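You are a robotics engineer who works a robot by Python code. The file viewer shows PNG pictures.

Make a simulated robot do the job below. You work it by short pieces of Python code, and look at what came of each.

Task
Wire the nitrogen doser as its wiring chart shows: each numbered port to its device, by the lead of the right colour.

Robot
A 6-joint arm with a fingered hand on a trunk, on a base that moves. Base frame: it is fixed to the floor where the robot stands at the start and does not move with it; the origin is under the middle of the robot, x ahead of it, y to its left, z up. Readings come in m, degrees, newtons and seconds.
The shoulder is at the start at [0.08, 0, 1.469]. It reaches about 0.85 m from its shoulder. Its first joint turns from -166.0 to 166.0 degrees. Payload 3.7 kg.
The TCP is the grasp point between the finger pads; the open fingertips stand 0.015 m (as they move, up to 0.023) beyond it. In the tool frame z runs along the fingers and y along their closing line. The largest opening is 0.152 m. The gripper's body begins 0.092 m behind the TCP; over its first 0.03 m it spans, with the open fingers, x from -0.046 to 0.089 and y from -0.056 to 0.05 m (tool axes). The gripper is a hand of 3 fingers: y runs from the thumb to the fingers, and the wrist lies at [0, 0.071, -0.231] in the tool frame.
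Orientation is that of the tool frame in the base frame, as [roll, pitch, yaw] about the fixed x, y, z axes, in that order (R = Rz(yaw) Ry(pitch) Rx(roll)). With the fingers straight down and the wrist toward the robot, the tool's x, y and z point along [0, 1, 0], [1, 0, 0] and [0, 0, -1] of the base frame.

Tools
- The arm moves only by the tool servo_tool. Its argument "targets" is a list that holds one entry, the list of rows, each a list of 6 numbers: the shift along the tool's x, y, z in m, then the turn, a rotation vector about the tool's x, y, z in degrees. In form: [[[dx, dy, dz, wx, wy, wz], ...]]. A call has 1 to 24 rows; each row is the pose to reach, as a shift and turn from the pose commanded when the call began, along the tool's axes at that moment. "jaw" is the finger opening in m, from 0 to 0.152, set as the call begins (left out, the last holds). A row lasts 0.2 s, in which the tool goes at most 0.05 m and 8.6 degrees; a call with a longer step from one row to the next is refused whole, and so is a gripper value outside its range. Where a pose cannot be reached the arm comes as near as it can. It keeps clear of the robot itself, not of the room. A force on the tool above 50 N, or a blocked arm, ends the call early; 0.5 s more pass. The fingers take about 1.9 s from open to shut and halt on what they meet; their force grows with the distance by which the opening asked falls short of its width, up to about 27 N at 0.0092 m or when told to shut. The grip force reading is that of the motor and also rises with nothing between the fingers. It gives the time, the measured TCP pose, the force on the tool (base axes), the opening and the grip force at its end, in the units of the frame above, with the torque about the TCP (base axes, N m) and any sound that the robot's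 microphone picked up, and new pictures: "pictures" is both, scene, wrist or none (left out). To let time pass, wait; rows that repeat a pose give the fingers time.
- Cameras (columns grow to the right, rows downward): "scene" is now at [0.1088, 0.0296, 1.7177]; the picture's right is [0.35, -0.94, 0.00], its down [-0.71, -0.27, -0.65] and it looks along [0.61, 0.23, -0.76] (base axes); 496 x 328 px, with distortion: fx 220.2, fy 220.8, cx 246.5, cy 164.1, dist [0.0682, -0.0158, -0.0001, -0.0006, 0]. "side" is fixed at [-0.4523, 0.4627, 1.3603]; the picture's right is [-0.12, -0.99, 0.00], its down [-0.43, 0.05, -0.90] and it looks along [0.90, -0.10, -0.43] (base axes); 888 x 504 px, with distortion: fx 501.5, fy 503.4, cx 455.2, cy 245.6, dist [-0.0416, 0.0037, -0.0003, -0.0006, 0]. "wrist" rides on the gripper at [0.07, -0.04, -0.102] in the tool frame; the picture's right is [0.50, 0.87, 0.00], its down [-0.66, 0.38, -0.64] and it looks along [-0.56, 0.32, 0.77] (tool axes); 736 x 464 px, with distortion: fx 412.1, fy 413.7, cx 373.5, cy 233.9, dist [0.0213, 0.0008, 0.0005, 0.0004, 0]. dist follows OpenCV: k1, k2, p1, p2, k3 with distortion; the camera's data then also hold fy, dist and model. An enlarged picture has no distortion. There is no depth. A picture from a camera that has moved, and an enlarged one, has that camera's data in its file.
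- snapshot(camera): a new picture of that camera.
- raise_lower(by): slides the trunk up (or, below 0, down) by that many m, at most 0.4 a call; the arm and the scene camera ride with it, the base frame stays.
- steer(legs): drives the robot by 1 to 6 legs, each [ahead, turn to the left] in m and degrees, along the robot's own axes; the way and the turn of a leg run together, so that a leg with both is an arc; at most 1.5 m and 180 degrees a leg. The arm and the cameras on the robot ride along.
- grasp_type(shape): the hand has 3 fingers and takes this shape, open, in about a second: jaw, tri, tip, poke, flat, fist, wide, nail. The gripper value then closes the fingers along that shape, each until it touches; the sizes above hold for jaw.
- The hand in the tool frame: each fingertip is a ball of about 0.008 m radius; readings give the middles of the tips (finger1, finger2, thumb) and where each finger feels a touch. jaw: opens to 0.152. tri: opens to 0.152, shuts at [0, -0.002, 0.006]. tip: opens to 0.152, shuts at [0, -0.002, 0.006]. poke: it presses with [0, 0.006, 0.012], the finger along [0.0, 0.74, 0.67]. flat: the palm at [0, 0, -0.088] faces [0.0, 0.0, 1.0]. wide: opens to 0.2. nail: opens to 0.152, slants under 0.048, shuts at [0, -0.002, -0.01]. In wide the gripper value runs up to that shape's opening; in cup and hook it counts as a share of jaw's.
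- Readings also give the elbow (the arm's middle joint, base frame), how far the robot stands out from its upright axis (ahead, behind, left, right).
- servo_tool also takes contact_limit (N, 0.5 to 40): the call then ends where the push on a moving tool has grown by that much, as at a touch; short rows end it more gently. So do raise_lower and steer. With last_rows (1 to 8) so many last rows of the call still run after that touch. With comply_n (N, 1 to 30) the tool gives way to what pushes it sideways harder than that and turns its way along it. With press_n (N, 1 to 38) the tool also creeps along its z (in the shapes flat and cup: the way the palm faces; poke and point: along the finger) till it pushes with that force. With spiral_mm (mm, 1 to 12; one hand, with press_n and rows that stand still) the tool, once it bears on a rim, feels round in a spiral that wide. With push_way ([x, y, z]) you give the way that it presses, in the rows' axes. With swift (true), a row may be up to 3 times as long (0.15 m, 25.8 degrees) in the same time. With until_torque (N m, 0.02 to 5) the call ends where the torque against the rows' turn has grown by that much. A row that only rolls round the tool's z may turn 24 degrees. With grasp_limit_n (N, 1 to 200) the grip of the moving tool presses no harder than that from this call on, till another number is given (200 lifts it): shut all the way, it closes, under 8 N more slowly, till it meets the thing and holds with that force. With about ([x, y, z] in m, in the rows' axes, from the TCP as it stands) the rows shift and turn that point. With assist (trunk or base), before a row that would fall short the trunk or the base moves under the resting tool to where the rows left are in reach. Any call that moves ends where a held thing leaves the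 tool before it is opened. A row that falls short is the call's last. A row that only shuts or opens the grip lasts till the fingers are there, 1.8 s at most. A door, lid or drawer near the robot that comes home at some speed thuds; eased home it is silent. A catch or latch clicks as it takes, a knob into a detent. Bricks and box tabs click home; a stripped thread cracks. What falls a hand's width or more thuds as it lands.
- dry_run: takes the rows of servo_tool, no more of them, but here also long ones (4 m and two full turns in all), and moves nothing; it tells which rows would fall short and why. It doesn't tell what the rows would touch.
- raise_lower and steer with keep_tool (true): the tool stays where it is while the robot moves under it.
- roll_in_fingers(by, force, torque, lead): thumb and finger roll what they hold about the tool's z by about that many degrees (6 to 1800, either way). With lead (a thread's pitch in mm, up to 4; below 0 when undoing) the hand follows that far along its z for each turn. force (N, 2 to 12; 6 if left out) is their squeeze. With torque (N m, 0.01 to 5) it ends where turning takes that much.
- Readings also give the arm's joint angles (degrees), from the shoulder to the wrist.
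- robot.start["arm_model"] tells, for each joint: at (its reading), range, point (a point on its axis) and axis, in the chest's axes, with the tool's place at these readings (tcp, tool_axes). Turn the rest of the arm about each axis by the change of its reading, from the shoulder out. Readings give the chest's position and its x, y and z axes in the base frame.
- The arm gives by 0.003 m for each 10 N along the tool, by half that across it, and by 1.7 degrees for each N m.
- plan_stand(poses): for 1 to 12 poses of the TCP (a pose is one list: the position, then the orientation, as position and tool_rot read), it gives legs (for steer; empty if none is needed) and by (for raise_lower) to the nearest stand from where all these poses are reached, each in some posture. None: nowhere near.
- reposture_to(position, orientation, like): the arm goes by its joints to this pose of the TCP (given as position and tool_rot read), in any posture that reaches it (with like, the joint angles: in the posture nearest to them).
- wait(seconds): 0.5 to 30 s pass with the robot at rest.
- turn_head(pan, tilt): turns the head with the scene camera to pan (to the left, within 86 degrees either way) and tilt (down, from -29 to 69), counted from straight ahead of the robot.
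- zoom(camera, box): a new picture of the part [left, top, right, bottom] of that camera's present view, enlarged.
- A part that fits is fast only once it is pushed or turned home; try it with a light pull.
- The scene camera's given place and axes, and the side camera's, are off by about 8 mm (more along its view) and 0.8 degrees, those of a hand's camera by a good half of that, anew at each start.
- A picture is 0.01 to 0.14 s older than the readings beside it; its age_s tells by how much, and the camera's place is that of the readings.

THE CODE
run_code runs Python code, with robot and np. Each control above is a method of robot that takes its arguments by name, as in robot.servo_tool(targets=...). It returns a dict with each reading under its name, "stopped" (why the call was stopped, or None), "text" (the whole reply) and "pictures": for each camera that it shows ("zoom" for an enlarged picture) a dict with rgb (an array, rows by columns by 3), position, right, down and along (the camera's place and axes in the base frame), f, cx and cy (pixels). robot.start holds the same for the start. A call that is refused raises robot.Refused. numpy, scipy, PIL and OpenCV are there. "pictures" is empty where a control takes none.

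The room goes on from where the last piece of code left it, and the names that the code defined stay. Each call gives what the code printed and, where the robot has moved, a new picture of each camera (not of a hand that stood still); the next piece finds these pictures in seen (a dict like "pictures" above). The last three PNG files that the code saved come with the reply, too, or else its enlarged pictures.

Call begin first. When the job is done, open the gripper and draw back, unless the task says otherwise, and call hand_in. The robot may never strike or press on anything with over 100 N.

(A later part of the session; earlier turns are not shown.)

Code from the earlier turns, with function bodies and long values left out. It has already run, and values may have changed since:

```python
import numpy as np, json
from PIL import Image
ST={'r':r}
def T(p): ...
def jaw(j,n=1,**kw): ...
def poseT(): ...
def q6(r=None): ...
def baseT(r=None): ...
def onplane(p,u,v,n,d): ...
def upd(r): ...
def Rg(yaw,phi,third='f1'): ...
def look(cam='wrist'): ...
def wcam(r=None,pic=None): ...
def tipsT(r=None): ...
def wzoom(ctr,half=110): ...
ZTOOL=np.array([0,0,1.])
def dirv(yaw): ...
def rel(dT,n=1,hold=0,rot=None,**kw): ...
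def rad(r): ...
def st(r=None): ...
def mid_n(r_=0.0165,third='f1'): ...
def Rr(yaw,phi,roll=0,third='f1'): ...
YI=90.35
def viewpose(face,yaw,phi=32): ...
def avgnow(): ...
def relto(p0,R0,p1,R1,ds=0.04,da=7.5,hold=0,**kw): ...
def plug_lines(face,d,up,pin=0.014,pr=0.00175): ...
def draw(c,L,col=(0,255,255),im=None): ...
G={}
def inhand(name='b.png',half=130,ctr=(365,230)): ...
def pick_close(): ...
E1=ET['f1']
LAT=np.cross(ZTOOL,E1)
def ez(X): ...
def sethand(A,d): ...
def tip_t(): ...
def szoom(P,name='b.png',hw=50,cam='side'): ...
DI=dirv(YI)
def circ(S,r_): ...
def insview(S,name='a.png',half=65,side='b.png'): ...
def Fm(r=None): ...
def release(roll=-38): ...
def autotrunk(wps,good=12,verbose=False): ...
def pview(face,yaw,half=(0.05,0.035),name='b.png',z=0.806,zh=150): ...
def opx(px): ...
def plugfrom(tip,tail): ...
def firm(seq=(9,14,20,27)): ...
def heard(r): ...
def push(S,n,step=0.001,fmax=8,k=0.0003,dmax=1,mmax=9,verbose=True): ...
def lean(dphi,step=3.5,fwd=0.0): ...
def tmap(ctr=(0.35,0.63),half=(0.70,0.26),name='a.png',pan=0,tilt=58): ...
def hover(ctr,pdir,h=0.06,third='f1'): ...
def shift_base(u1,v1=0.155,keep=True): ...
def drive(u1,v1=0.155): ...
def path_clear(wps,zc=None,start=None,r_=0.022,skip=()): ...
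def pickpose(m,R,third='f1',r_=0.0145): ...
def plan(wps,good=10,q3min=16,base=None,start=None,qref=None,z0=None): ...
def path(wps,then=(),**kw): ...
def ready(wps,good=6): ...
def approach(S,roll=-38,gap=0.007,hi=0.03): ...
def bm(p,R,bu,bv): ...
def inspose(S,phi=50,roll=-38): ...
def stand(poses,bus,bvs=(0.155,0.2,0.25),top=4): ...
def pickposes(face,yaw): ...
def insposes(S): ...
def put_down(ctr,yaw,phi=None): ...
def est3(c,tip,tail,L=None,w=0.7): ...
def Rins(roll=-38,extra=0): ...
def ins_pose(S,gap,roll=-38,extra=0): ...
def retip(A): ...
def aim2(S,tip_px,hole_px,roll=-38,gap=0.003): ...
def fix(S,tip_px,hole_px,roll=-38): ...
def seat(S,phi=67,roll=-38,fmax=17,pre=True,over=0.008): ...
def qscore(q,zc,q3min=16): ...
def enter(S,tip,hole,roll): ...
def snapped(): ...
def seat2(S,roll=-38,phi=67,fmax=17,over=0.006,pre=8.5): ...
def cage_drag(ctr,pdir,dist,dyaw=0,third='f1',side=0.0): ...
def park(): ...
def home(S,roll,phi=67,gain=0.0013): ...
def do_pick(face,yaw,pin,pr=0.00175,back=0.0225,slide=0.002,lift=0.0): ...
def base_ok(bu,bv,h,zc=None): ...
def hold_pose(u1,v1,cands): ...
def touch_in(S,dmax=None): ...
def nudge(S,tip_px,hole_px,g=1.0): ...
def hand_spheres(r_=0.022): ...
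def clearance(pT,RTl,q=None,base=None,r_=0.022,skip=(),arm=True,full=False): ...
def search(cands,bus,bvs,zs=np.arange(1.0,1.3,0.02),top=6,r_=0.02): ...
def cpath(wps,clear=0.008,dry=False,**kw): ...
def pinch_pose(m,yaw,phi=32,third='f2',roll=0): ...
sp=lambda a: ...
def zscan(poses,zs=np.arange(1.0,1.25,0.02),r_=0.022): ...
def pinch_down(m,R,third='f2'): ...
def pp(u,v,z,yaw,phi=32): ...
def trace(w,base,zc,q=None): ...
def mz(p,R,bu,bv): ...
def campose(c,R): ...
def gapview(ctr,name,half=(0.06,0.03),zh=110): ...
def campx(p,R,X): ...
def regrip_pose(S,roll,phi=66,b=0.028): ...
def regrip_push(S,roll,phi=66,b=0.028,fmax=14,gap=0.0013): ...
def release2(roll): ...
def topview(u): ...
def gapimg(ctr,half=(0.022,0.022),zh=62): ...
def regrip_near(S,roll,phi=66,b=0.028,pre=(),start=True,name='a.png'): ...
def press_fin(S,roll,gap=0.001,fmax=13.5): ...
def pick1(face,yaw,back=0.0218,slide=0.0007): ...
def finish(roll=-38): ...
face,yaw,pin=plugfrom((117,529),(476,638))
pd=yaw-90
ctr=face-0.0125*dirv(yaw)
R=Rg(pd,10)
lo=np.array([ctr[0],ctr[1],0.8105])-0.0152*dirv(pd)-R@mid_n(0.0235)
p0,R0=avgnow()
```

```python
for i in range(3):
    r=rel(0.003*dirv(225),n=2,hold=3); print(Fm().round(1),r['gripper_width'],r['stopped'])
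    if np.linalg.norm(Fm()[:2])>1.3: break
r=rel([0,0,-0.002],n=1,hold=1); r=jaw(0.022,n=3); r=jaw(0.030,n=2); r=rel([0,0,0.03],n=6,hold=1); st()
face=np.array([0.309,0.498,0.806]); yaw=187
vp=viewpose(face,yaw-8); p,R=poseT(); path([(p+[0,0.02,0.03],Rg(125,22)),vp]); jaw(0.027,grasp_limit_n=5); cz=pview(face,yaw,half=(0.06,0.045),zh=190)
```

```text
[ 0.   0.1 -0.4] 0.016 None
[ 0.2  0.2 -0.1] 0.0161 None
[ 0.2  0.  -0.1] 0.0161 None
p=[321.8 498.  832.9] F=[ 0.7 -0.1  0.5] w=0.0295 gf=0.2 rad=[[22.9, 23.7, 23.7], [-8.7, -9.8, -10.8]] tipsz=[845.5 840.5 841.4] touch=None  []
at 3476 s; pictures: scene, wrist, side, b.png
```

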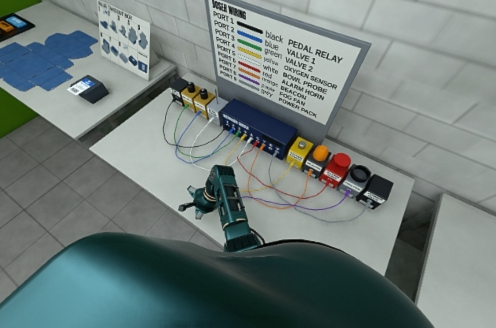

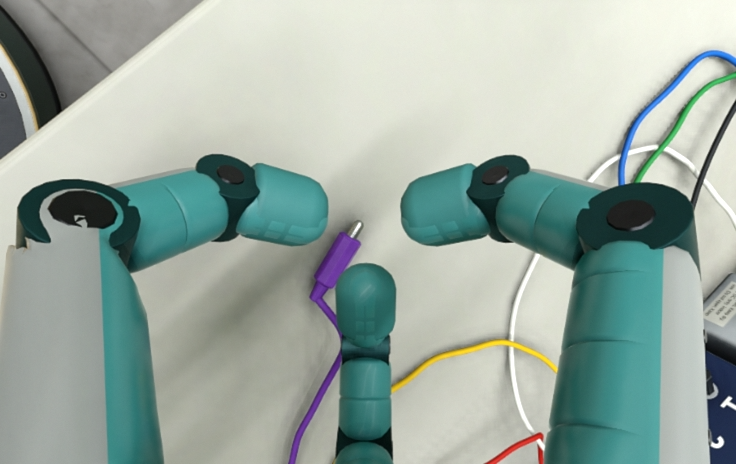

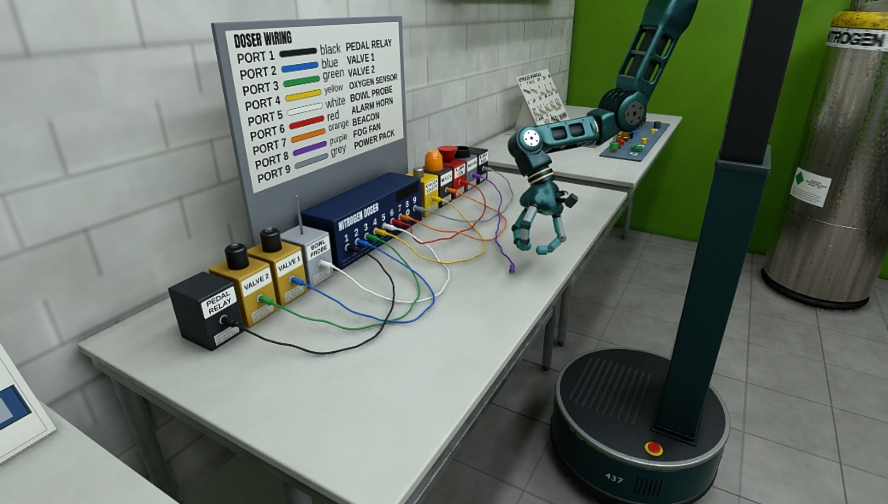

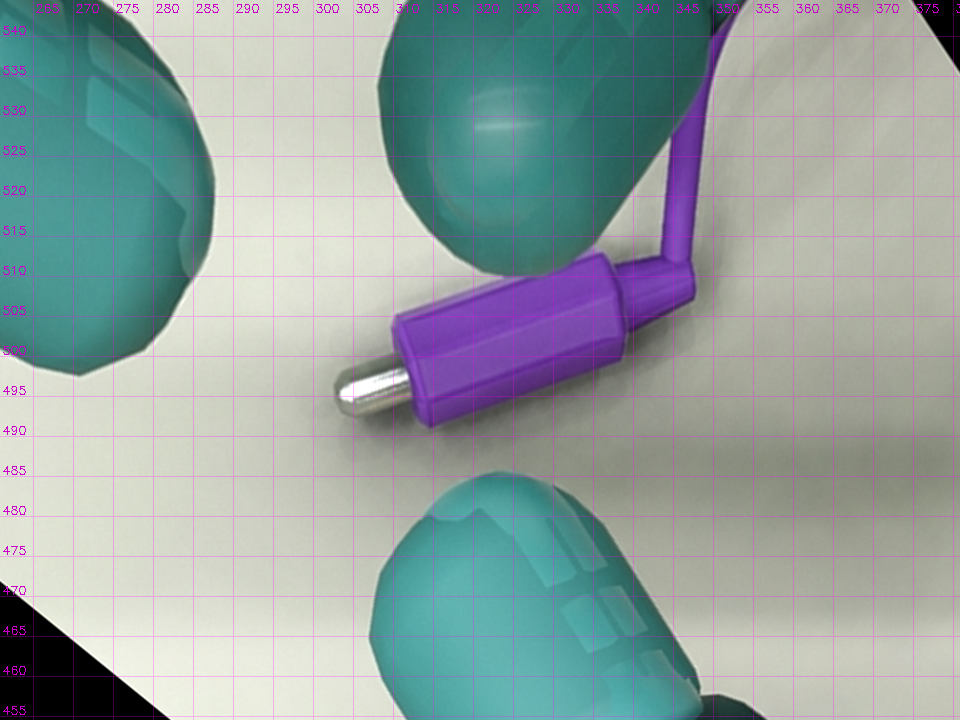

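```python
face,yaw,pin=plugfrom((335,397),(693,279)); yaw%=360; pick1(face,yaw,back=0.0212,slide=0.0005)
```

```text
face [0.3114 0.4977 0.    ] yaw -161.75731817187653 pin 0.009118202427512045
p=[320.7 502.8 806.7] F=[ 0.3 -0.4  3.6] w=0.0264 gf=0.0 rad=[[22.4, 22.2, 22.1], [-9.9, -10.4, -9.7]] tipsz=[827.  809.6 809.3] touch=[None, [335.0, 546.5, 799.1], [357.7, 475.2, 799.1]]  []
planned face [0.3119 0.4974] centred face [0.3122 0.4993] tips z [0.827  0.8096 0.8093]
effective back 22.4 side 1.3
at 3483 s; pictures: scene, wrist, side, a.png
```

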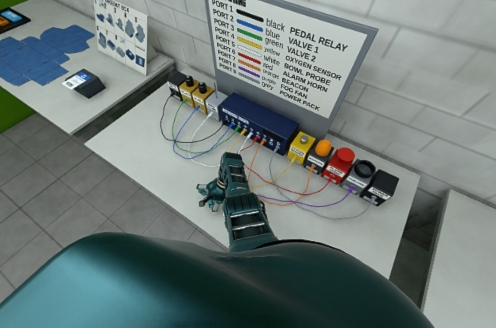

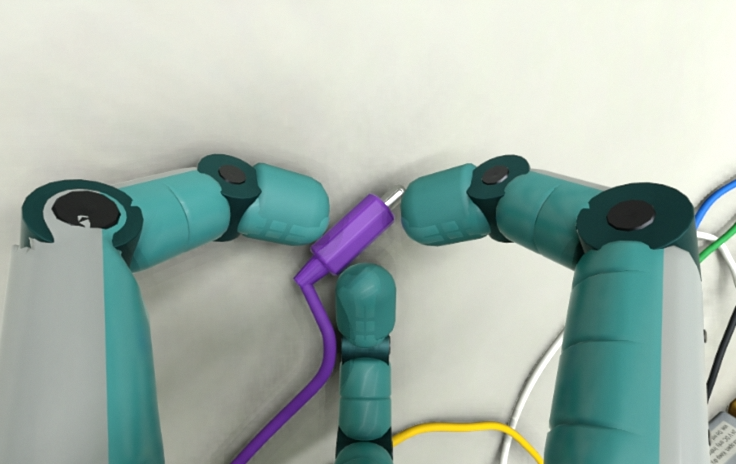

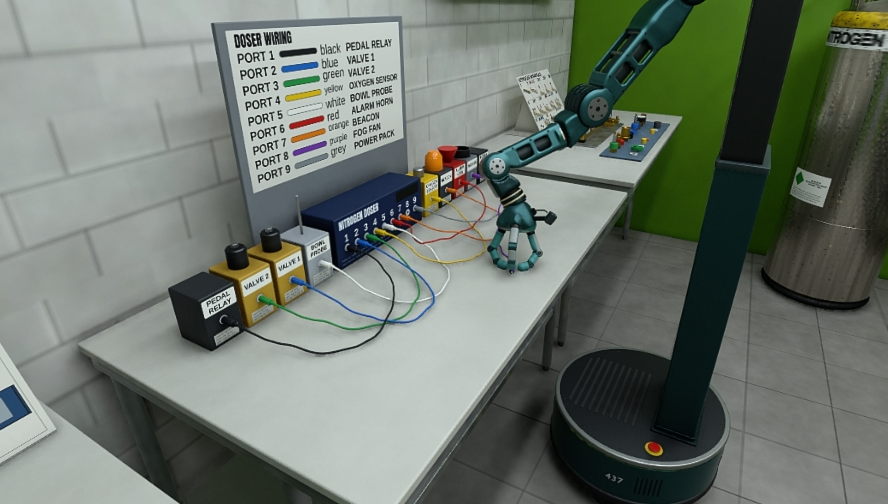

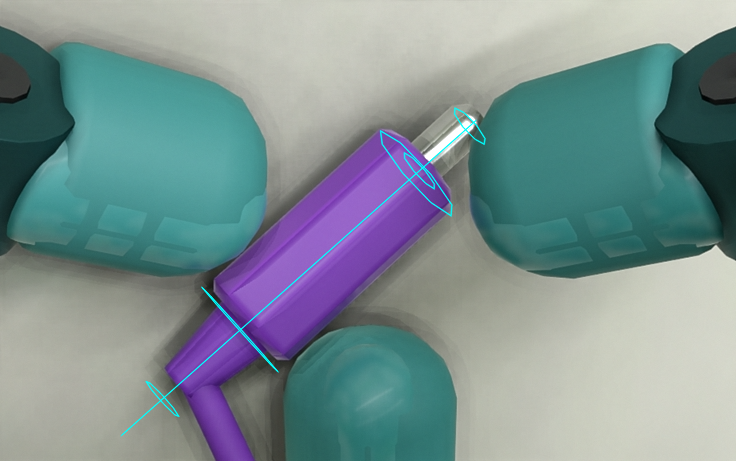

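```python
pick_close()
r=rel([0.012,0.010,0.008],n=3,hold=1)
for g in (7,10,14):
    r=rel([0,0,0.0002],hold=4,grasp_limit_n=g); st()
    if rad(r)[0][0]<0.008: break
c=inhand('c.png')
```

```text
p=[320.1 503.2 806. ] F=[0.3 0.4 4.7] w=0.0135 gf=5.2 rad=[[10.5, 15.0, 15.6], [-12.7, -10.3, -10.0]] tipsz=[822.3 810.8 810. ] touch=[[319.5, 501.9, 812.2], [328.2, 512.5, 806.8], [331.9, 501.2, 807.8]]  []
p=[319.9 500.4 820.9] F=[ 0.1 -0.2  0.7] w=0.0126 gf=3.5 rad=[[12.3, 15.0, 15.6], [-10.1, -10.3, -10.0]] tipsz=[835.9 825.6 825. ] touch=[[314.6, 498.8, 826.3], [327.4, 508.8, 821.0], [331.8, 498.6, 822.7]]  []
p=[332.4 510.7 827.6] F=[-0.  -0.1 -0.2] w=0.0126 gf=2.7 rad=[[11.8, 14.9, 15.6], [-11.1, -9.9, -10.0]] tipsz=[843.3 832.5 831.7] touch=[[331.5, 506.8, 833.7], [340.7, 519.5, 829.3], [344.2, 508.3, 829.6]]  []
p=[332.2 510.7 827.7] F=[ 0.4  0.1 -0.3] w=0.0093 gf=6.9 rad=[[6.0, 14.4, 13.8], [-13.6, -9.1, -8.2]] tipsz=[842.4 831.3 830.9] touch=[[335.8, 512.7, 833.7], [339.6, 519.0, 827.8], [343.3, 507.7, 827.8]]  []
at 3489 s; pictures: scene, wrist, side, b.png, c.png
```

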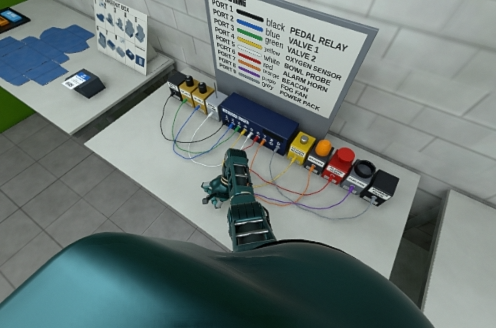

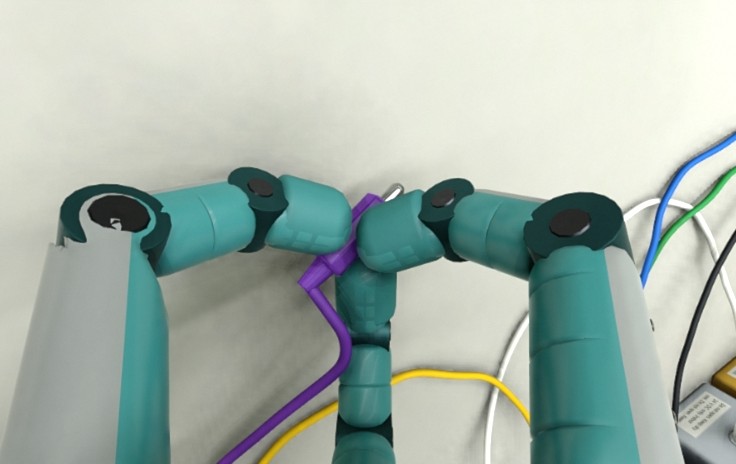

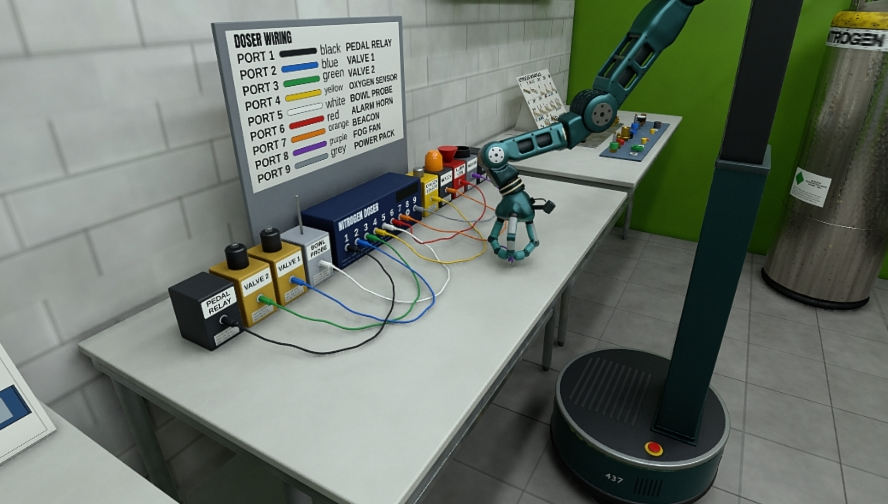

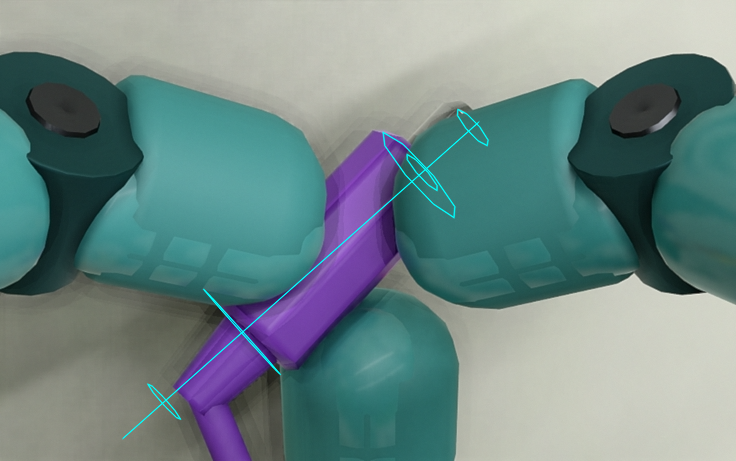

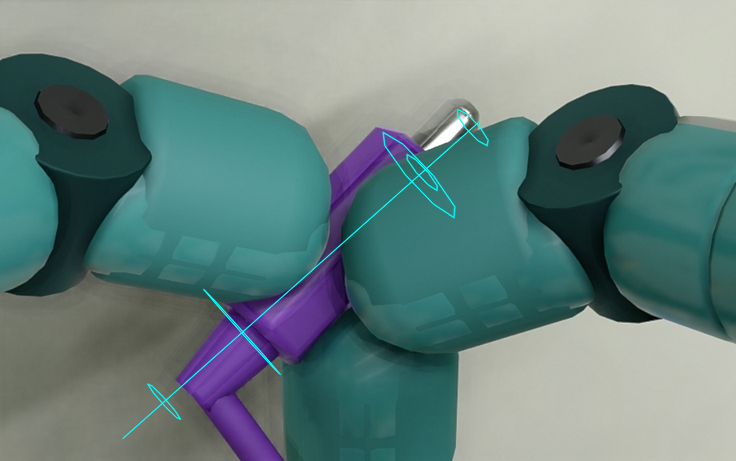

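```python
ims=[]
for i in range(3):
    r=jaw(0.009,n=4,grasp_limit_n=27); st()
    r=jaw(0.003,n=4); st(); zp=wzoom((365,230),130); ims.append(np.asarray(zp['rgb']).astype(np.uint8)[::2,::2])
Image.fromarray(np.hstack(ims)).save('a.png'); c=inhand('c.png')
```

```text
p=[332.2 510.7 827.6] F=[ 0.1  0.1 -0.1] w=0.0092 gf=0.1 rad=[[12.6, 14.4, 13.8], [-8.8, -9.1, -8.2]] tipsz=[841.8 831.2 830.8] touch=[None, [340.3, 519.5, 829.0], [343.1, 508.6, 828.3]]  []
p=[332.2 510.7 827.6] F=[-0.1 -0.1 -0. ] w=0.0036 gf=4.1 rad=[[1.4, 13.8, 13.1], [-15.9, -8.0, -9.0]] tipsz=[841.6 830.8 831.7] touch=[None, [339.8, 519.5, 828.7], [342.8, 508.2, 830.8]]  []
p=[332.2 510.7 827.6] F=[-0.1 -0.1 -0.2] w=0.0098 gf=0.1 rad=[[12.7, 13.5, 13.7], [-10.2, -8.3, -8.9]] tipsz=[842.9 831.3 831.6] touch=[None, [340.2, 520.1, 828.0], [343.5, 508.0, 829.5]]  []
p=[332.2 510.7 827.6] F=[ 0.1 -0.   0. ] w=0.003 gf=3.5 rad=[[0.6, 13.4, 13.0], [-17.6, -7.9, -8.2]] tipsz=[842.2 830.9 831.2] touch=[None, [340.9, 519.1, 828.1], [343.0, 508.9, 829.8]]  []
p=[332.2 510.7 827.6] F=[ 0.2 -0.  -0.2] w=0.0097 gf=0.0 rad=[[12.5, 14.4, 13.9], [-10.3, -8.8, -10.1]] tipsz=[842.9 831.  832.8] touch=[[328.0, 511.5, 832.3], [339.3, 520.4, 825.7], [342.6, 507.8, 825.8]]  []
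p=[332.3 510.8 827.6] F=[-0.1 -0.1 -0. ] w=0.0029 gf=2.5 rad=[[0.4, 14.0, 12.6], [-16.9, -8.4, -8.5]] tipsz=[841.7 830.8 831.5] touch=[None, [338.2, 519.4, 825.8], [343.3, 508.7, 828.6]]  []
at 3498 s; pictures: scene, wrist, side, a.png, c.png
```

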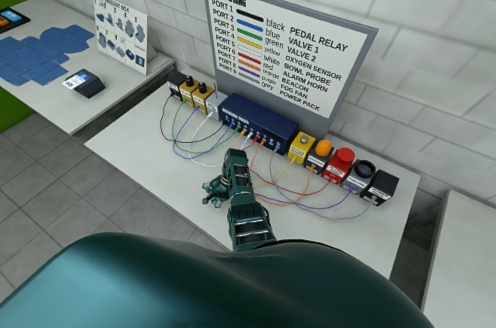

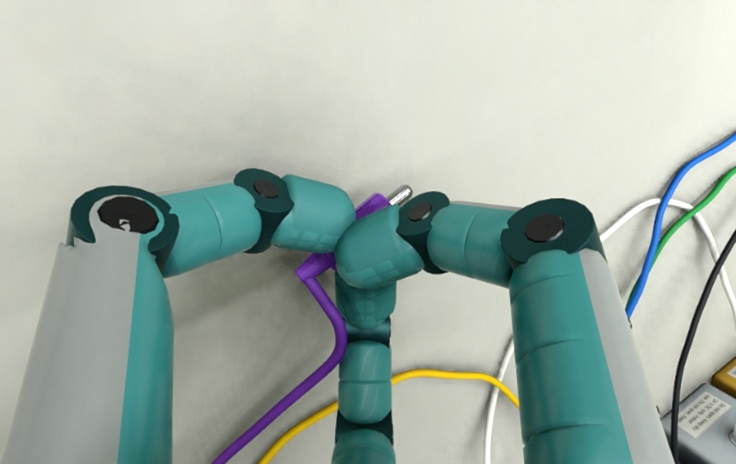

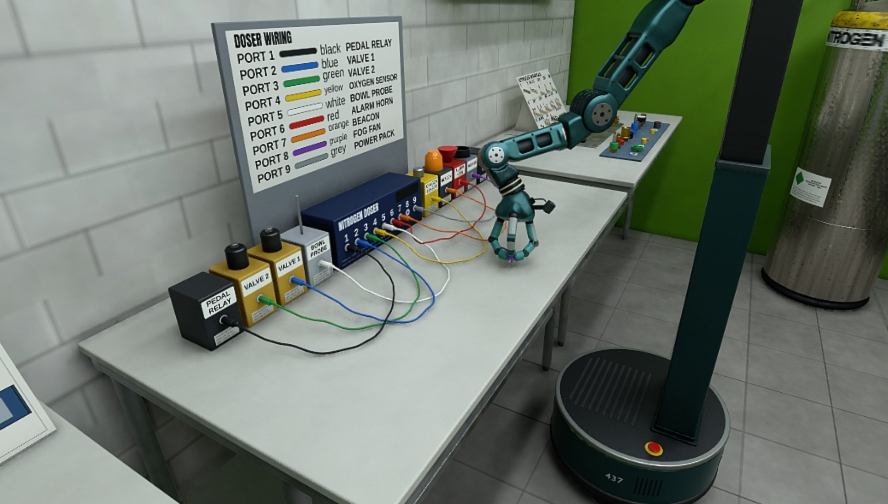

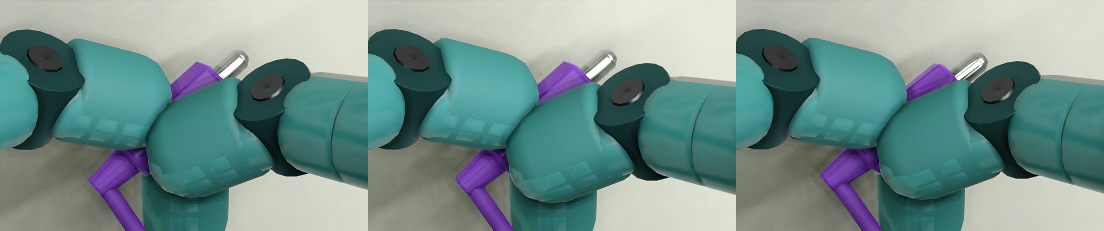

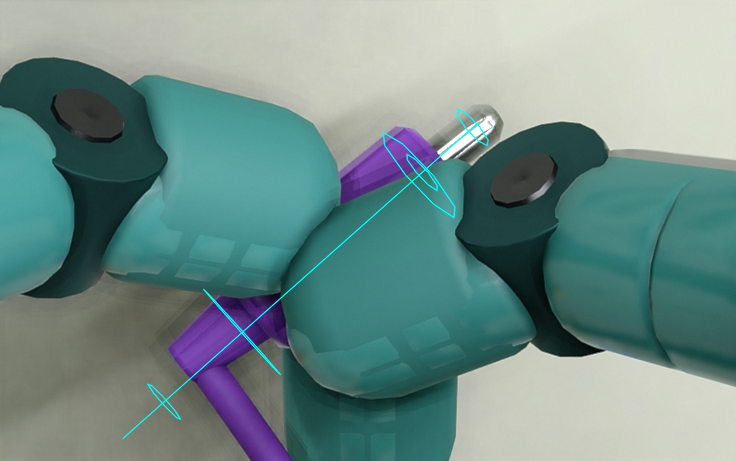

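```python
r=rel([-0.010,-0.009,-0.008],n=3,hold=1); p,R=poseT(); ready([(p-[0,0,0.016],R),(p+[0,0,0.03],R)])
r=rel([0,0,-0.016],n=12,contact_limit=1.5); st()
r=jaw(0.012,n=4); r=jaw(0.022,n=3); st(); r=rel([0,0,0.03],n=6,hold=1)
face=np.array([0.311,0.498,0.806]); yaw=195
vp=viewpose(face,yaw-14); path([vp]); jaw(0.028,grasp_limit_n=5); cz=pview(face,yaw,half=(0.06,0.045),zh=190)
```

```text
p=[322.9 502.8 809.2] F=[-0.2  1.1  0.5] w=0.0032 gf=2.1 rad=[[7.2, 14.0, 12.6], [-11.0, -8.4, -8.5]] tipsz=[822.3 812.4 813.1] touch=[[323.7, 503.6, 812.4], [328.2, 511.6, 806.7], [331.9, 501.0, 806.6]] stopped in row 11: the force on the tool changed by as much as was asked; the commanded pose now lies on the row's line, as far along as the tool got []
p=[323.9 502.6 809.3] F=[ 0.  -0.  -0.1] w=0.0228 gf=0.0 rad=[[19.2, 19.6, 19.4], [-10.1, -10.3, -9.8]] tipsz=[828.  812.8 812.4] touch=None  []
at 3510 s; pictures: scene, wrist, side, b.png
```

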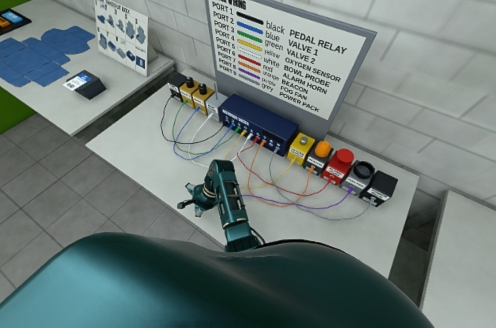

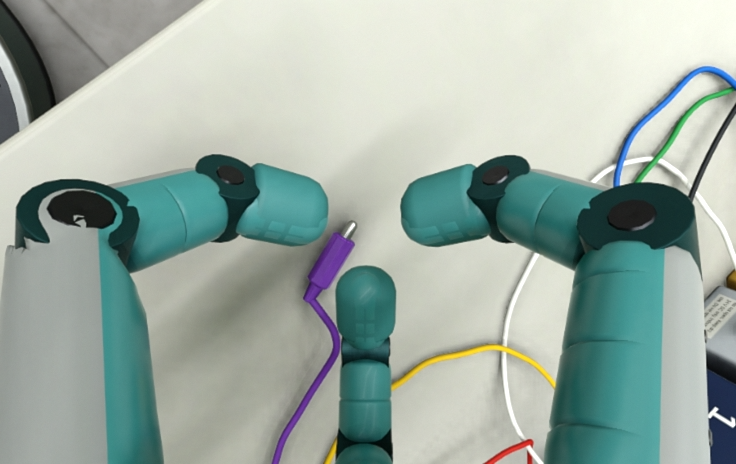

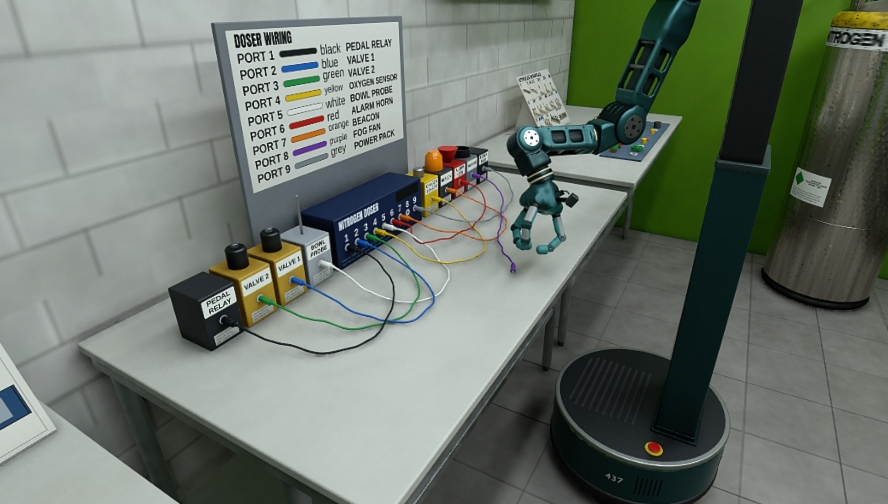

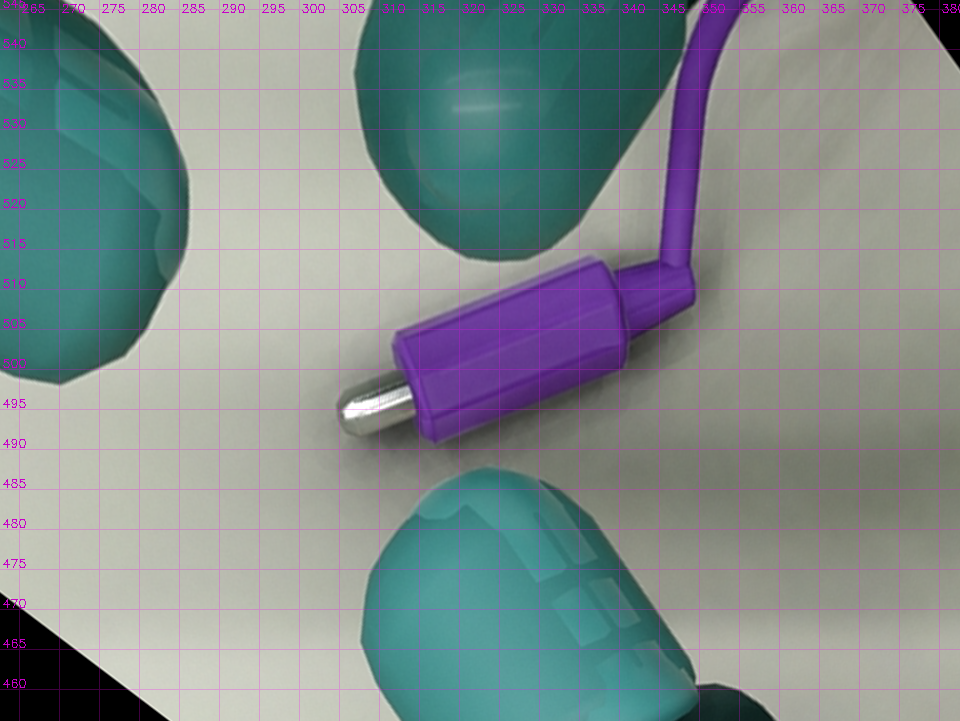

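```python
face,yaw,pin=plugfrom((339,421),(693,281)); yaw%=360; pick1(face,yaw,back=0.0212,slide=0.0005)
pick_close()
p,R=poseT(); path([(p+[0.03,0.025,0.035],Rg(yaw-10,34)),([0.37,0.60,0.885],Rg(150,42)),([0.40,0.68,0.90],Rr(112,46,-12))],ds=0.012,da=4); st(); c=inhand('c.png')
```

```text
face [0.3139 0.497  0.    ] yaw -158.42218266452696 pin 0.009584792738857248
p=[323.2 500.9 806.1] F=[0.  0.2 3.7] w=0.028 gf=0.0 rad=[[22.4, 21.9, 21.9], [-9.5, -9.7, -9.6]] tipsz=[826.  808.5 808.4] touch=[None, [334.7, 546.6, 800.4], [362.3, 476.2, 799.6]]  []
planned face [0.3143 0.4968] centred face [0.3141 0.4975] tips z [0.826  0.8085 0.8084]
effective back 21.6 side 0.4
p=[321.4 502.3 805.6] F=[0.6 0.9 5.6] w=0.0128 gf=4.8 rad=[[11.8, 14.8, 15.4], [-11.7, -9.9, -10.0]] tipsz=[821.8 809.9 810.1] touch=[[321.1, 500.7, 812.6], [332.2, 540.4, 800.7], [332.8, 500.8, 806.2]]  []
p=[322.6 501.2 819.2] F=[-0.8  0.1 -0.4] w=0.0138 gf=3.1 rad=[[14.5, 15.5, 14.4], [-9.8, -10.8, -10.9]] tipsz=[835.2 824.3 824.6] touch=[[318.3, 497.4, 826.2], [331.0, 511.3, 820.5], [333.7, 499.3, 820.0]]  []
p=[399.5 679.8 898.6] F=[-0.3  0.5 -0.5] w=0.014 gf=3.0 rad=[[10.9, 15.3, 15.4], [-10.6, -9.4, -11.1]] tipsz=[913.3 903.2 897.9] touch=[None, [409.6, 671.5, 898.8], [398.1, 668.2, 897.2]]  []
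at 3527 s; pictures: scene, wrist, side, a.png, b.png, c.png
```

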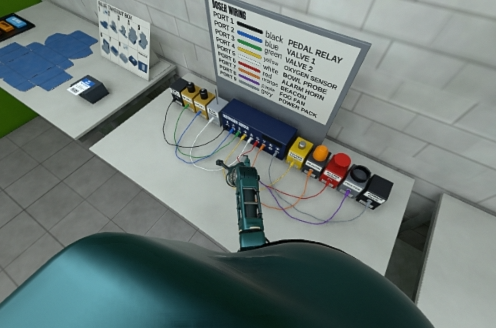

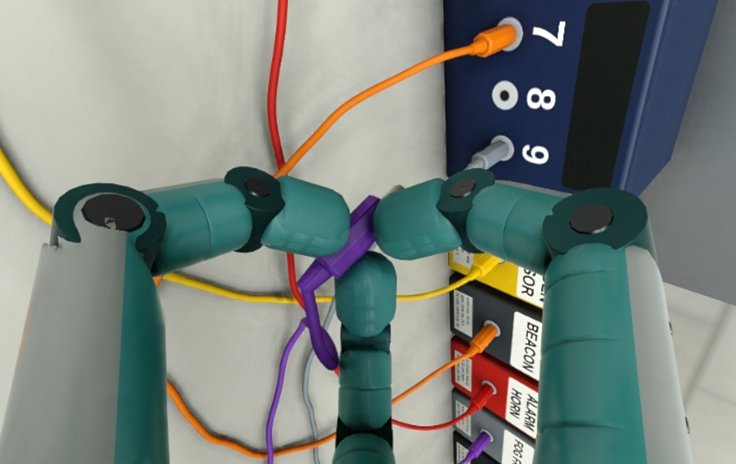

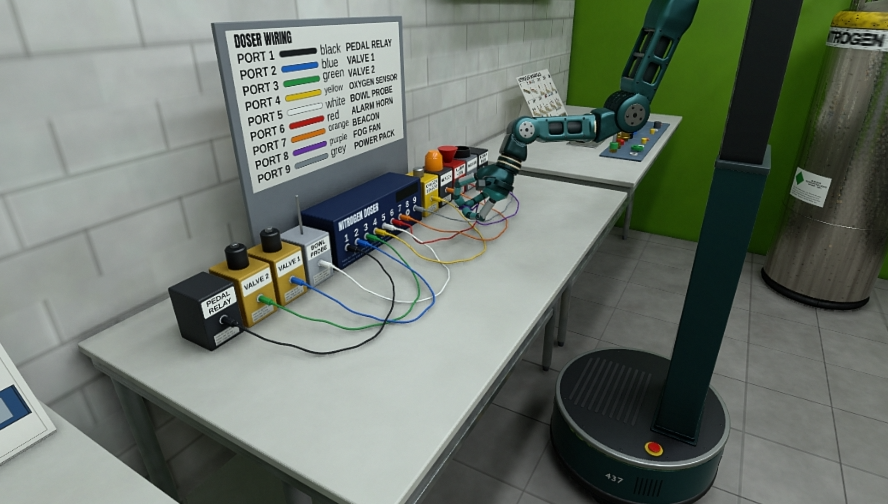

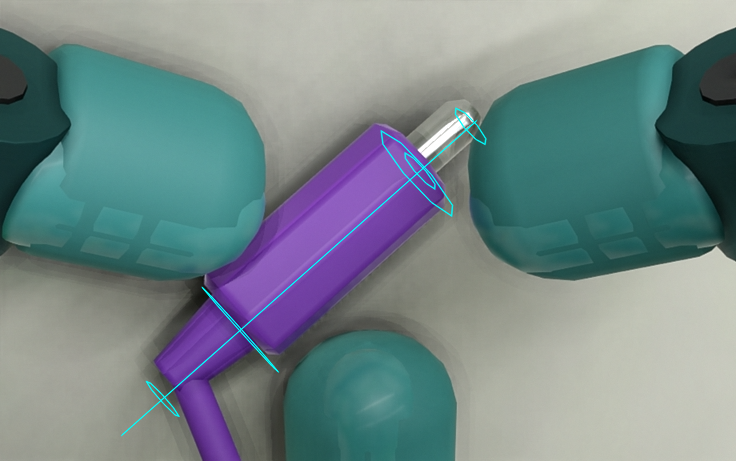

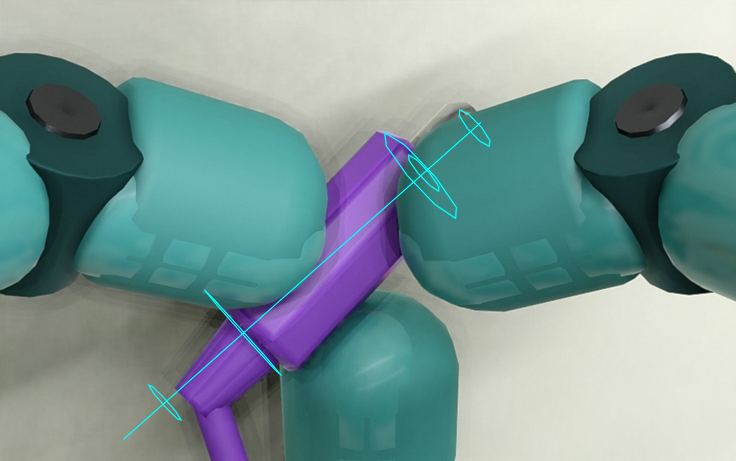

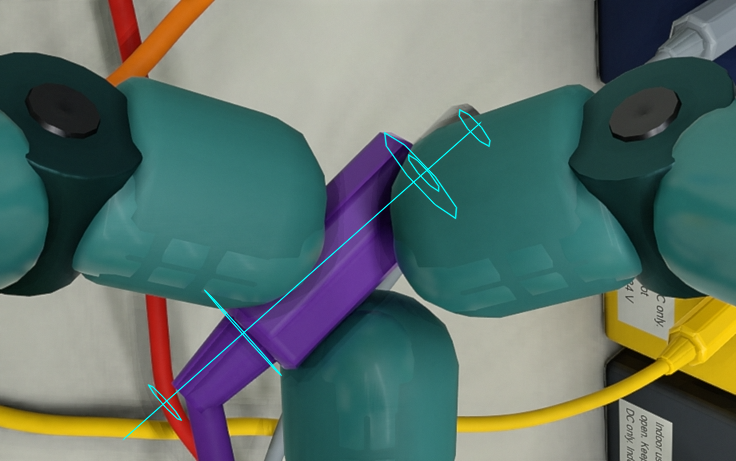

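```python
A,d=est3(c,(474,113),(190,398)); dtrue=d.copy(); S=np.array([0.4063,0.8546,0.8499]); RL=-38
path([([0.408,0.75,0.90],Rr(YI,48,-30))],ds=0.012,da=4); st(); c=inhand('c.png')
```

```text
len0 46.5 skew 1.2 tip [15.2  0.6 13. ] tail [-20.9  -0.1 -16.9] phi 39.6
p=[408.6 750.2 900.3] F=[-0.3 -0.4 -0.1] w=0.0141 gf=3.5 rad=[[10.9, 15.3, 15.4], [-10.6, -9.4, -11.1]] tipsz=[913.1 908.4 895. ] touch=[None, [415.3, 738.0, 902.7], [404.0, 740.0, 896.8]]  []
at 3529 s; pictures: scene, wrist, side, c.png
```

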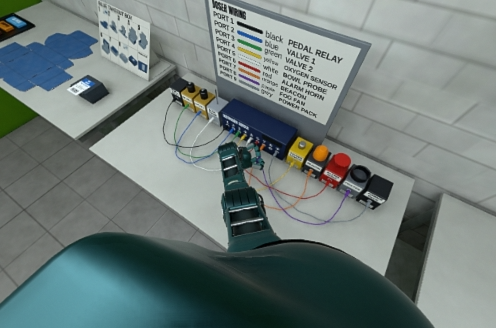

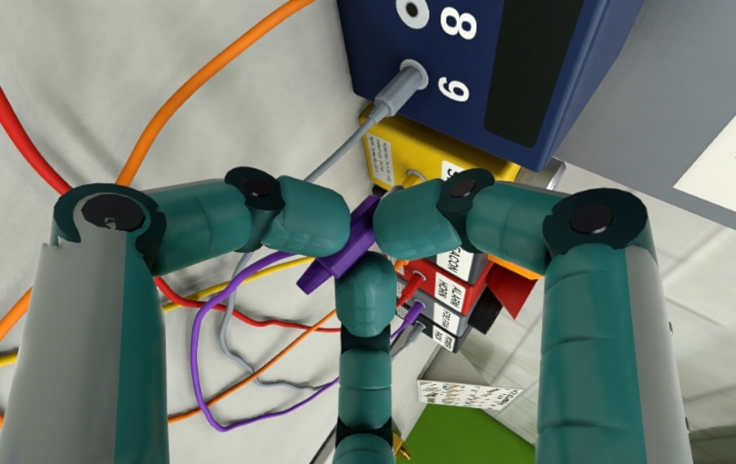

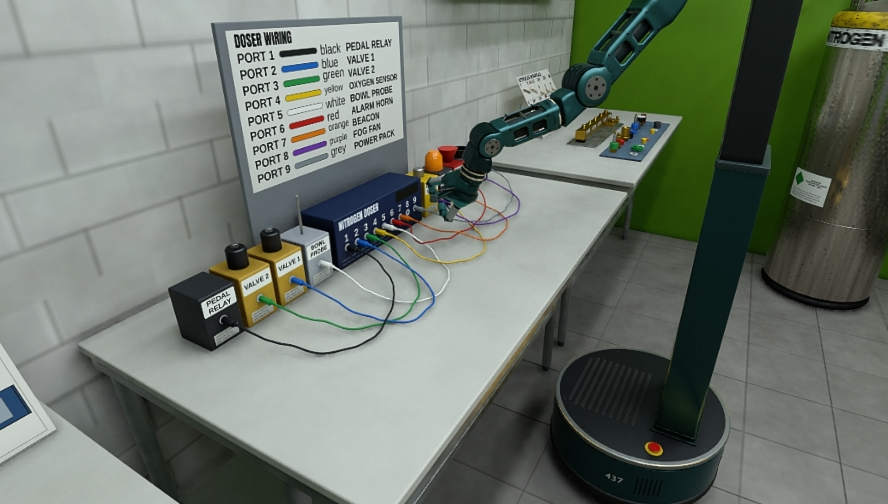

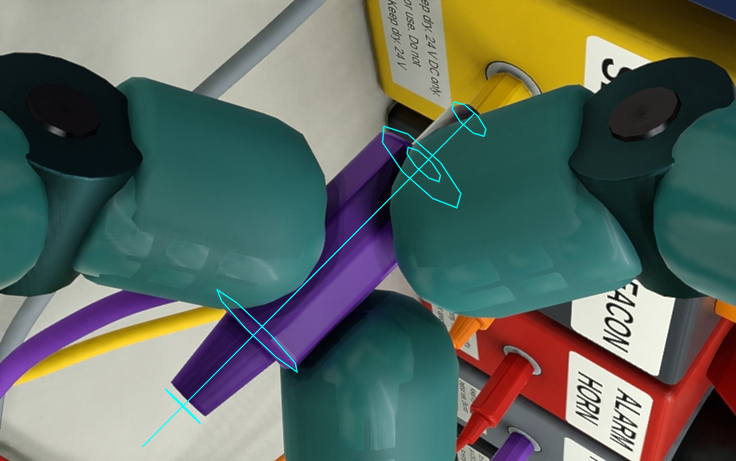

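```python
A,d=est3(c,(475,114),(189,400)); dtrue=d.copy()
def fake(phi): a=np.radians(phi); sethand(tip_t(),E1*np.cos(a)+ZTOOL*np.sin(a))
fake(51); approach(S,roll=RL); print(q6())
p,R=avgnow(); zp=wzoom((385,200),100); cz=wcam(pic=zp); A=tip_t()
im=draw(cz,[[p+R@x for x in l] for l in plug_lines(A-0.009*dtrue,dtrue,np.cross(LAT,dtrue),0.009,0.00275)]); im=draw(cz,[circ(S,0.009)],(255,0,255),im); Image.fromarray(im).save('b.png')
```

```text
len0 46.7 skew -14.8 tip [17.8 -5.3  3.2] tail [-24.1   3.1 -13.1] phi 21.4
p=[417.8 831.6 843.6] F=[-0.1 -1.2  0.5] w=0.0122 gf=3.7 rad=[[10.6, 14.6, 14.0], [-11.2, -10.1, -10.1]] tipsz=[855.3 851.9 837.1] touch=[[412.3, 831.5, 847.6], [428.5, 820.5, 845.4], [414.4, 820.8, 838.1]]  []
tip-socket mm [-0.3 -9.9  0.6]
[-41.3  43.9  44.9 -15.7 -71.8  79.1]
at 3538 s; pictures: scene, wrist, side, a.png, b.png
```

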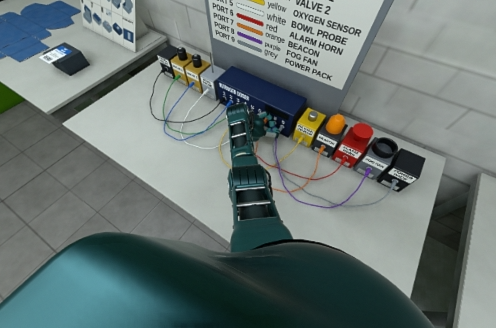

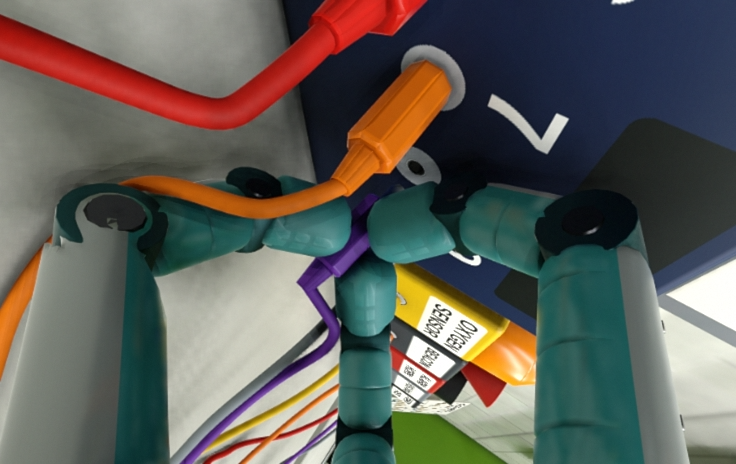

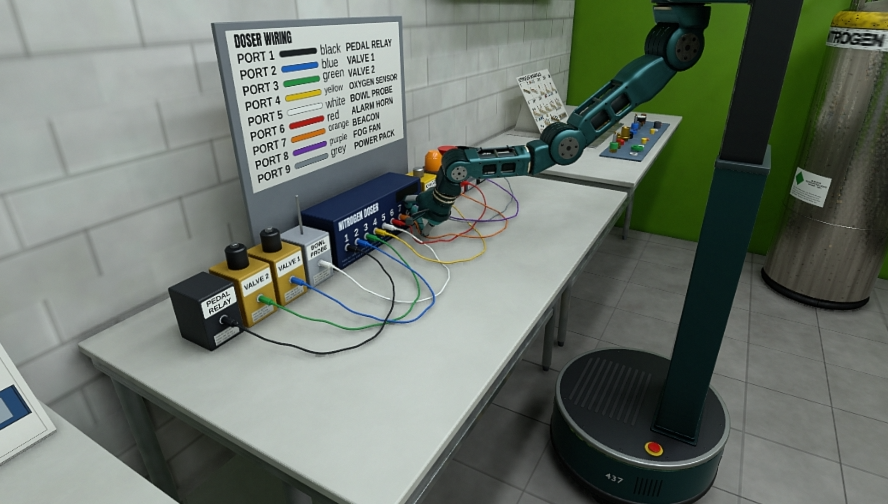

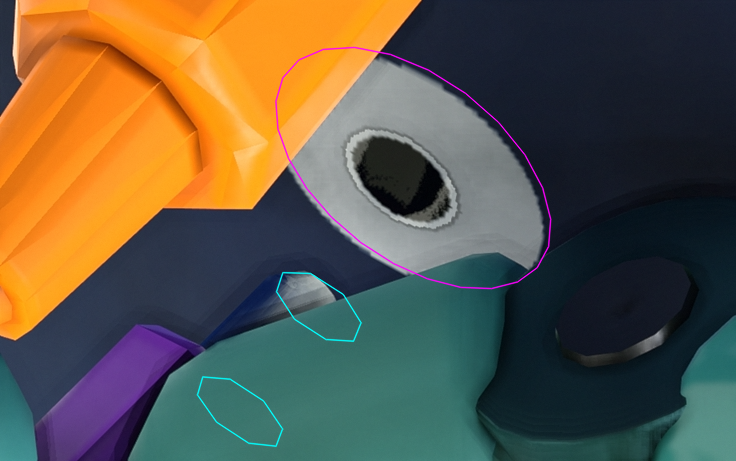

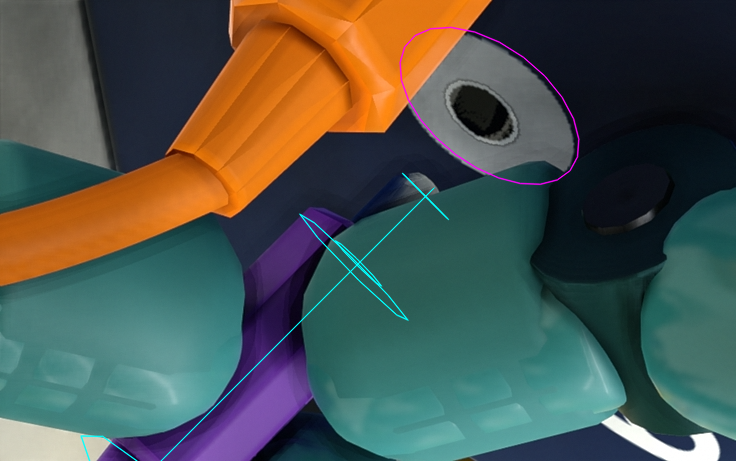

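```python
def est4(c,tip,tail,kmax=0.004):
    L=0.038+G['pin']; tp=np.array(ST['r']['fingertips']); l0=0.25*(tp[1]+tp[2])@LAT
    A=onplane(c,*tip,LAT,0.0003); B=onplane(c,*tail,LAT,0.0); d=(A-B)/np.linalg.norm(A-B)
    print('len',round(np.linalg.norm(A-B)*1000,1),'tip',(ez(A)*1000).round(1),'tail',(ez(B)*1000).round(1),'phi',np.degrees(np.arctan2(d[2],d@E1)).round(1))
    G['lat']=float(A@LAT); sethand(A,d); return A,d
r=rel([-0.004,-0.006,0.002],n=3,hold=1); st()
A,d=est4(c,(475,114),(189,400)); fake(51)
p2,R2=ins_pose(S,0.007,RL); p0,R0=avgnow(); relto(p0,R0,p2,R2,hold=1,ds=0.003,contact_limit=3); st(); c=inhand('c.png'); insview(S,side=None)
r=upd(robot.turn_head(pan=22,tilt=45)); szoom(S-0.02*DI,'b.png',hw=30,cam='scene')
```

```text
p=[412.1 826.  846.7] F=[ 0.1 -0.5 -0.2] w=0.0122 gf=3.6 rad=[[10.6, 14.6, 14.0], [-11.2, -10.1, -10.1]] tipsz=[858.5 855.  840.2] touch=[[407.6, 826.2, 850.3], [419.4, 816.1, 847.8], [408.8, 815.4, 840.7]]  []
len 46.8 tip [15.4  0.3 12.3] tail [-21.1   0.  -17. ] phi 38.7
p=[408.6 829.2 846.4] F=[ 0.5  0.1 -0.2] w=0.0122 gf=3.8 rad=[[10.6, 14.6, 14.0], [-11.2, -10.1, -10.1]] tipsz=[858.  854.7 839.7] touch=[[403.0, 828.5, 850.4], [415.7, 818.4, 847.1], [405.3, 819.6, 840.8]]  []
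tip-socket mm [ 0.9 -6.9  0. ]
at 3541 s; pictures: scene, wrist, side, c.png, a.png, b.png
```

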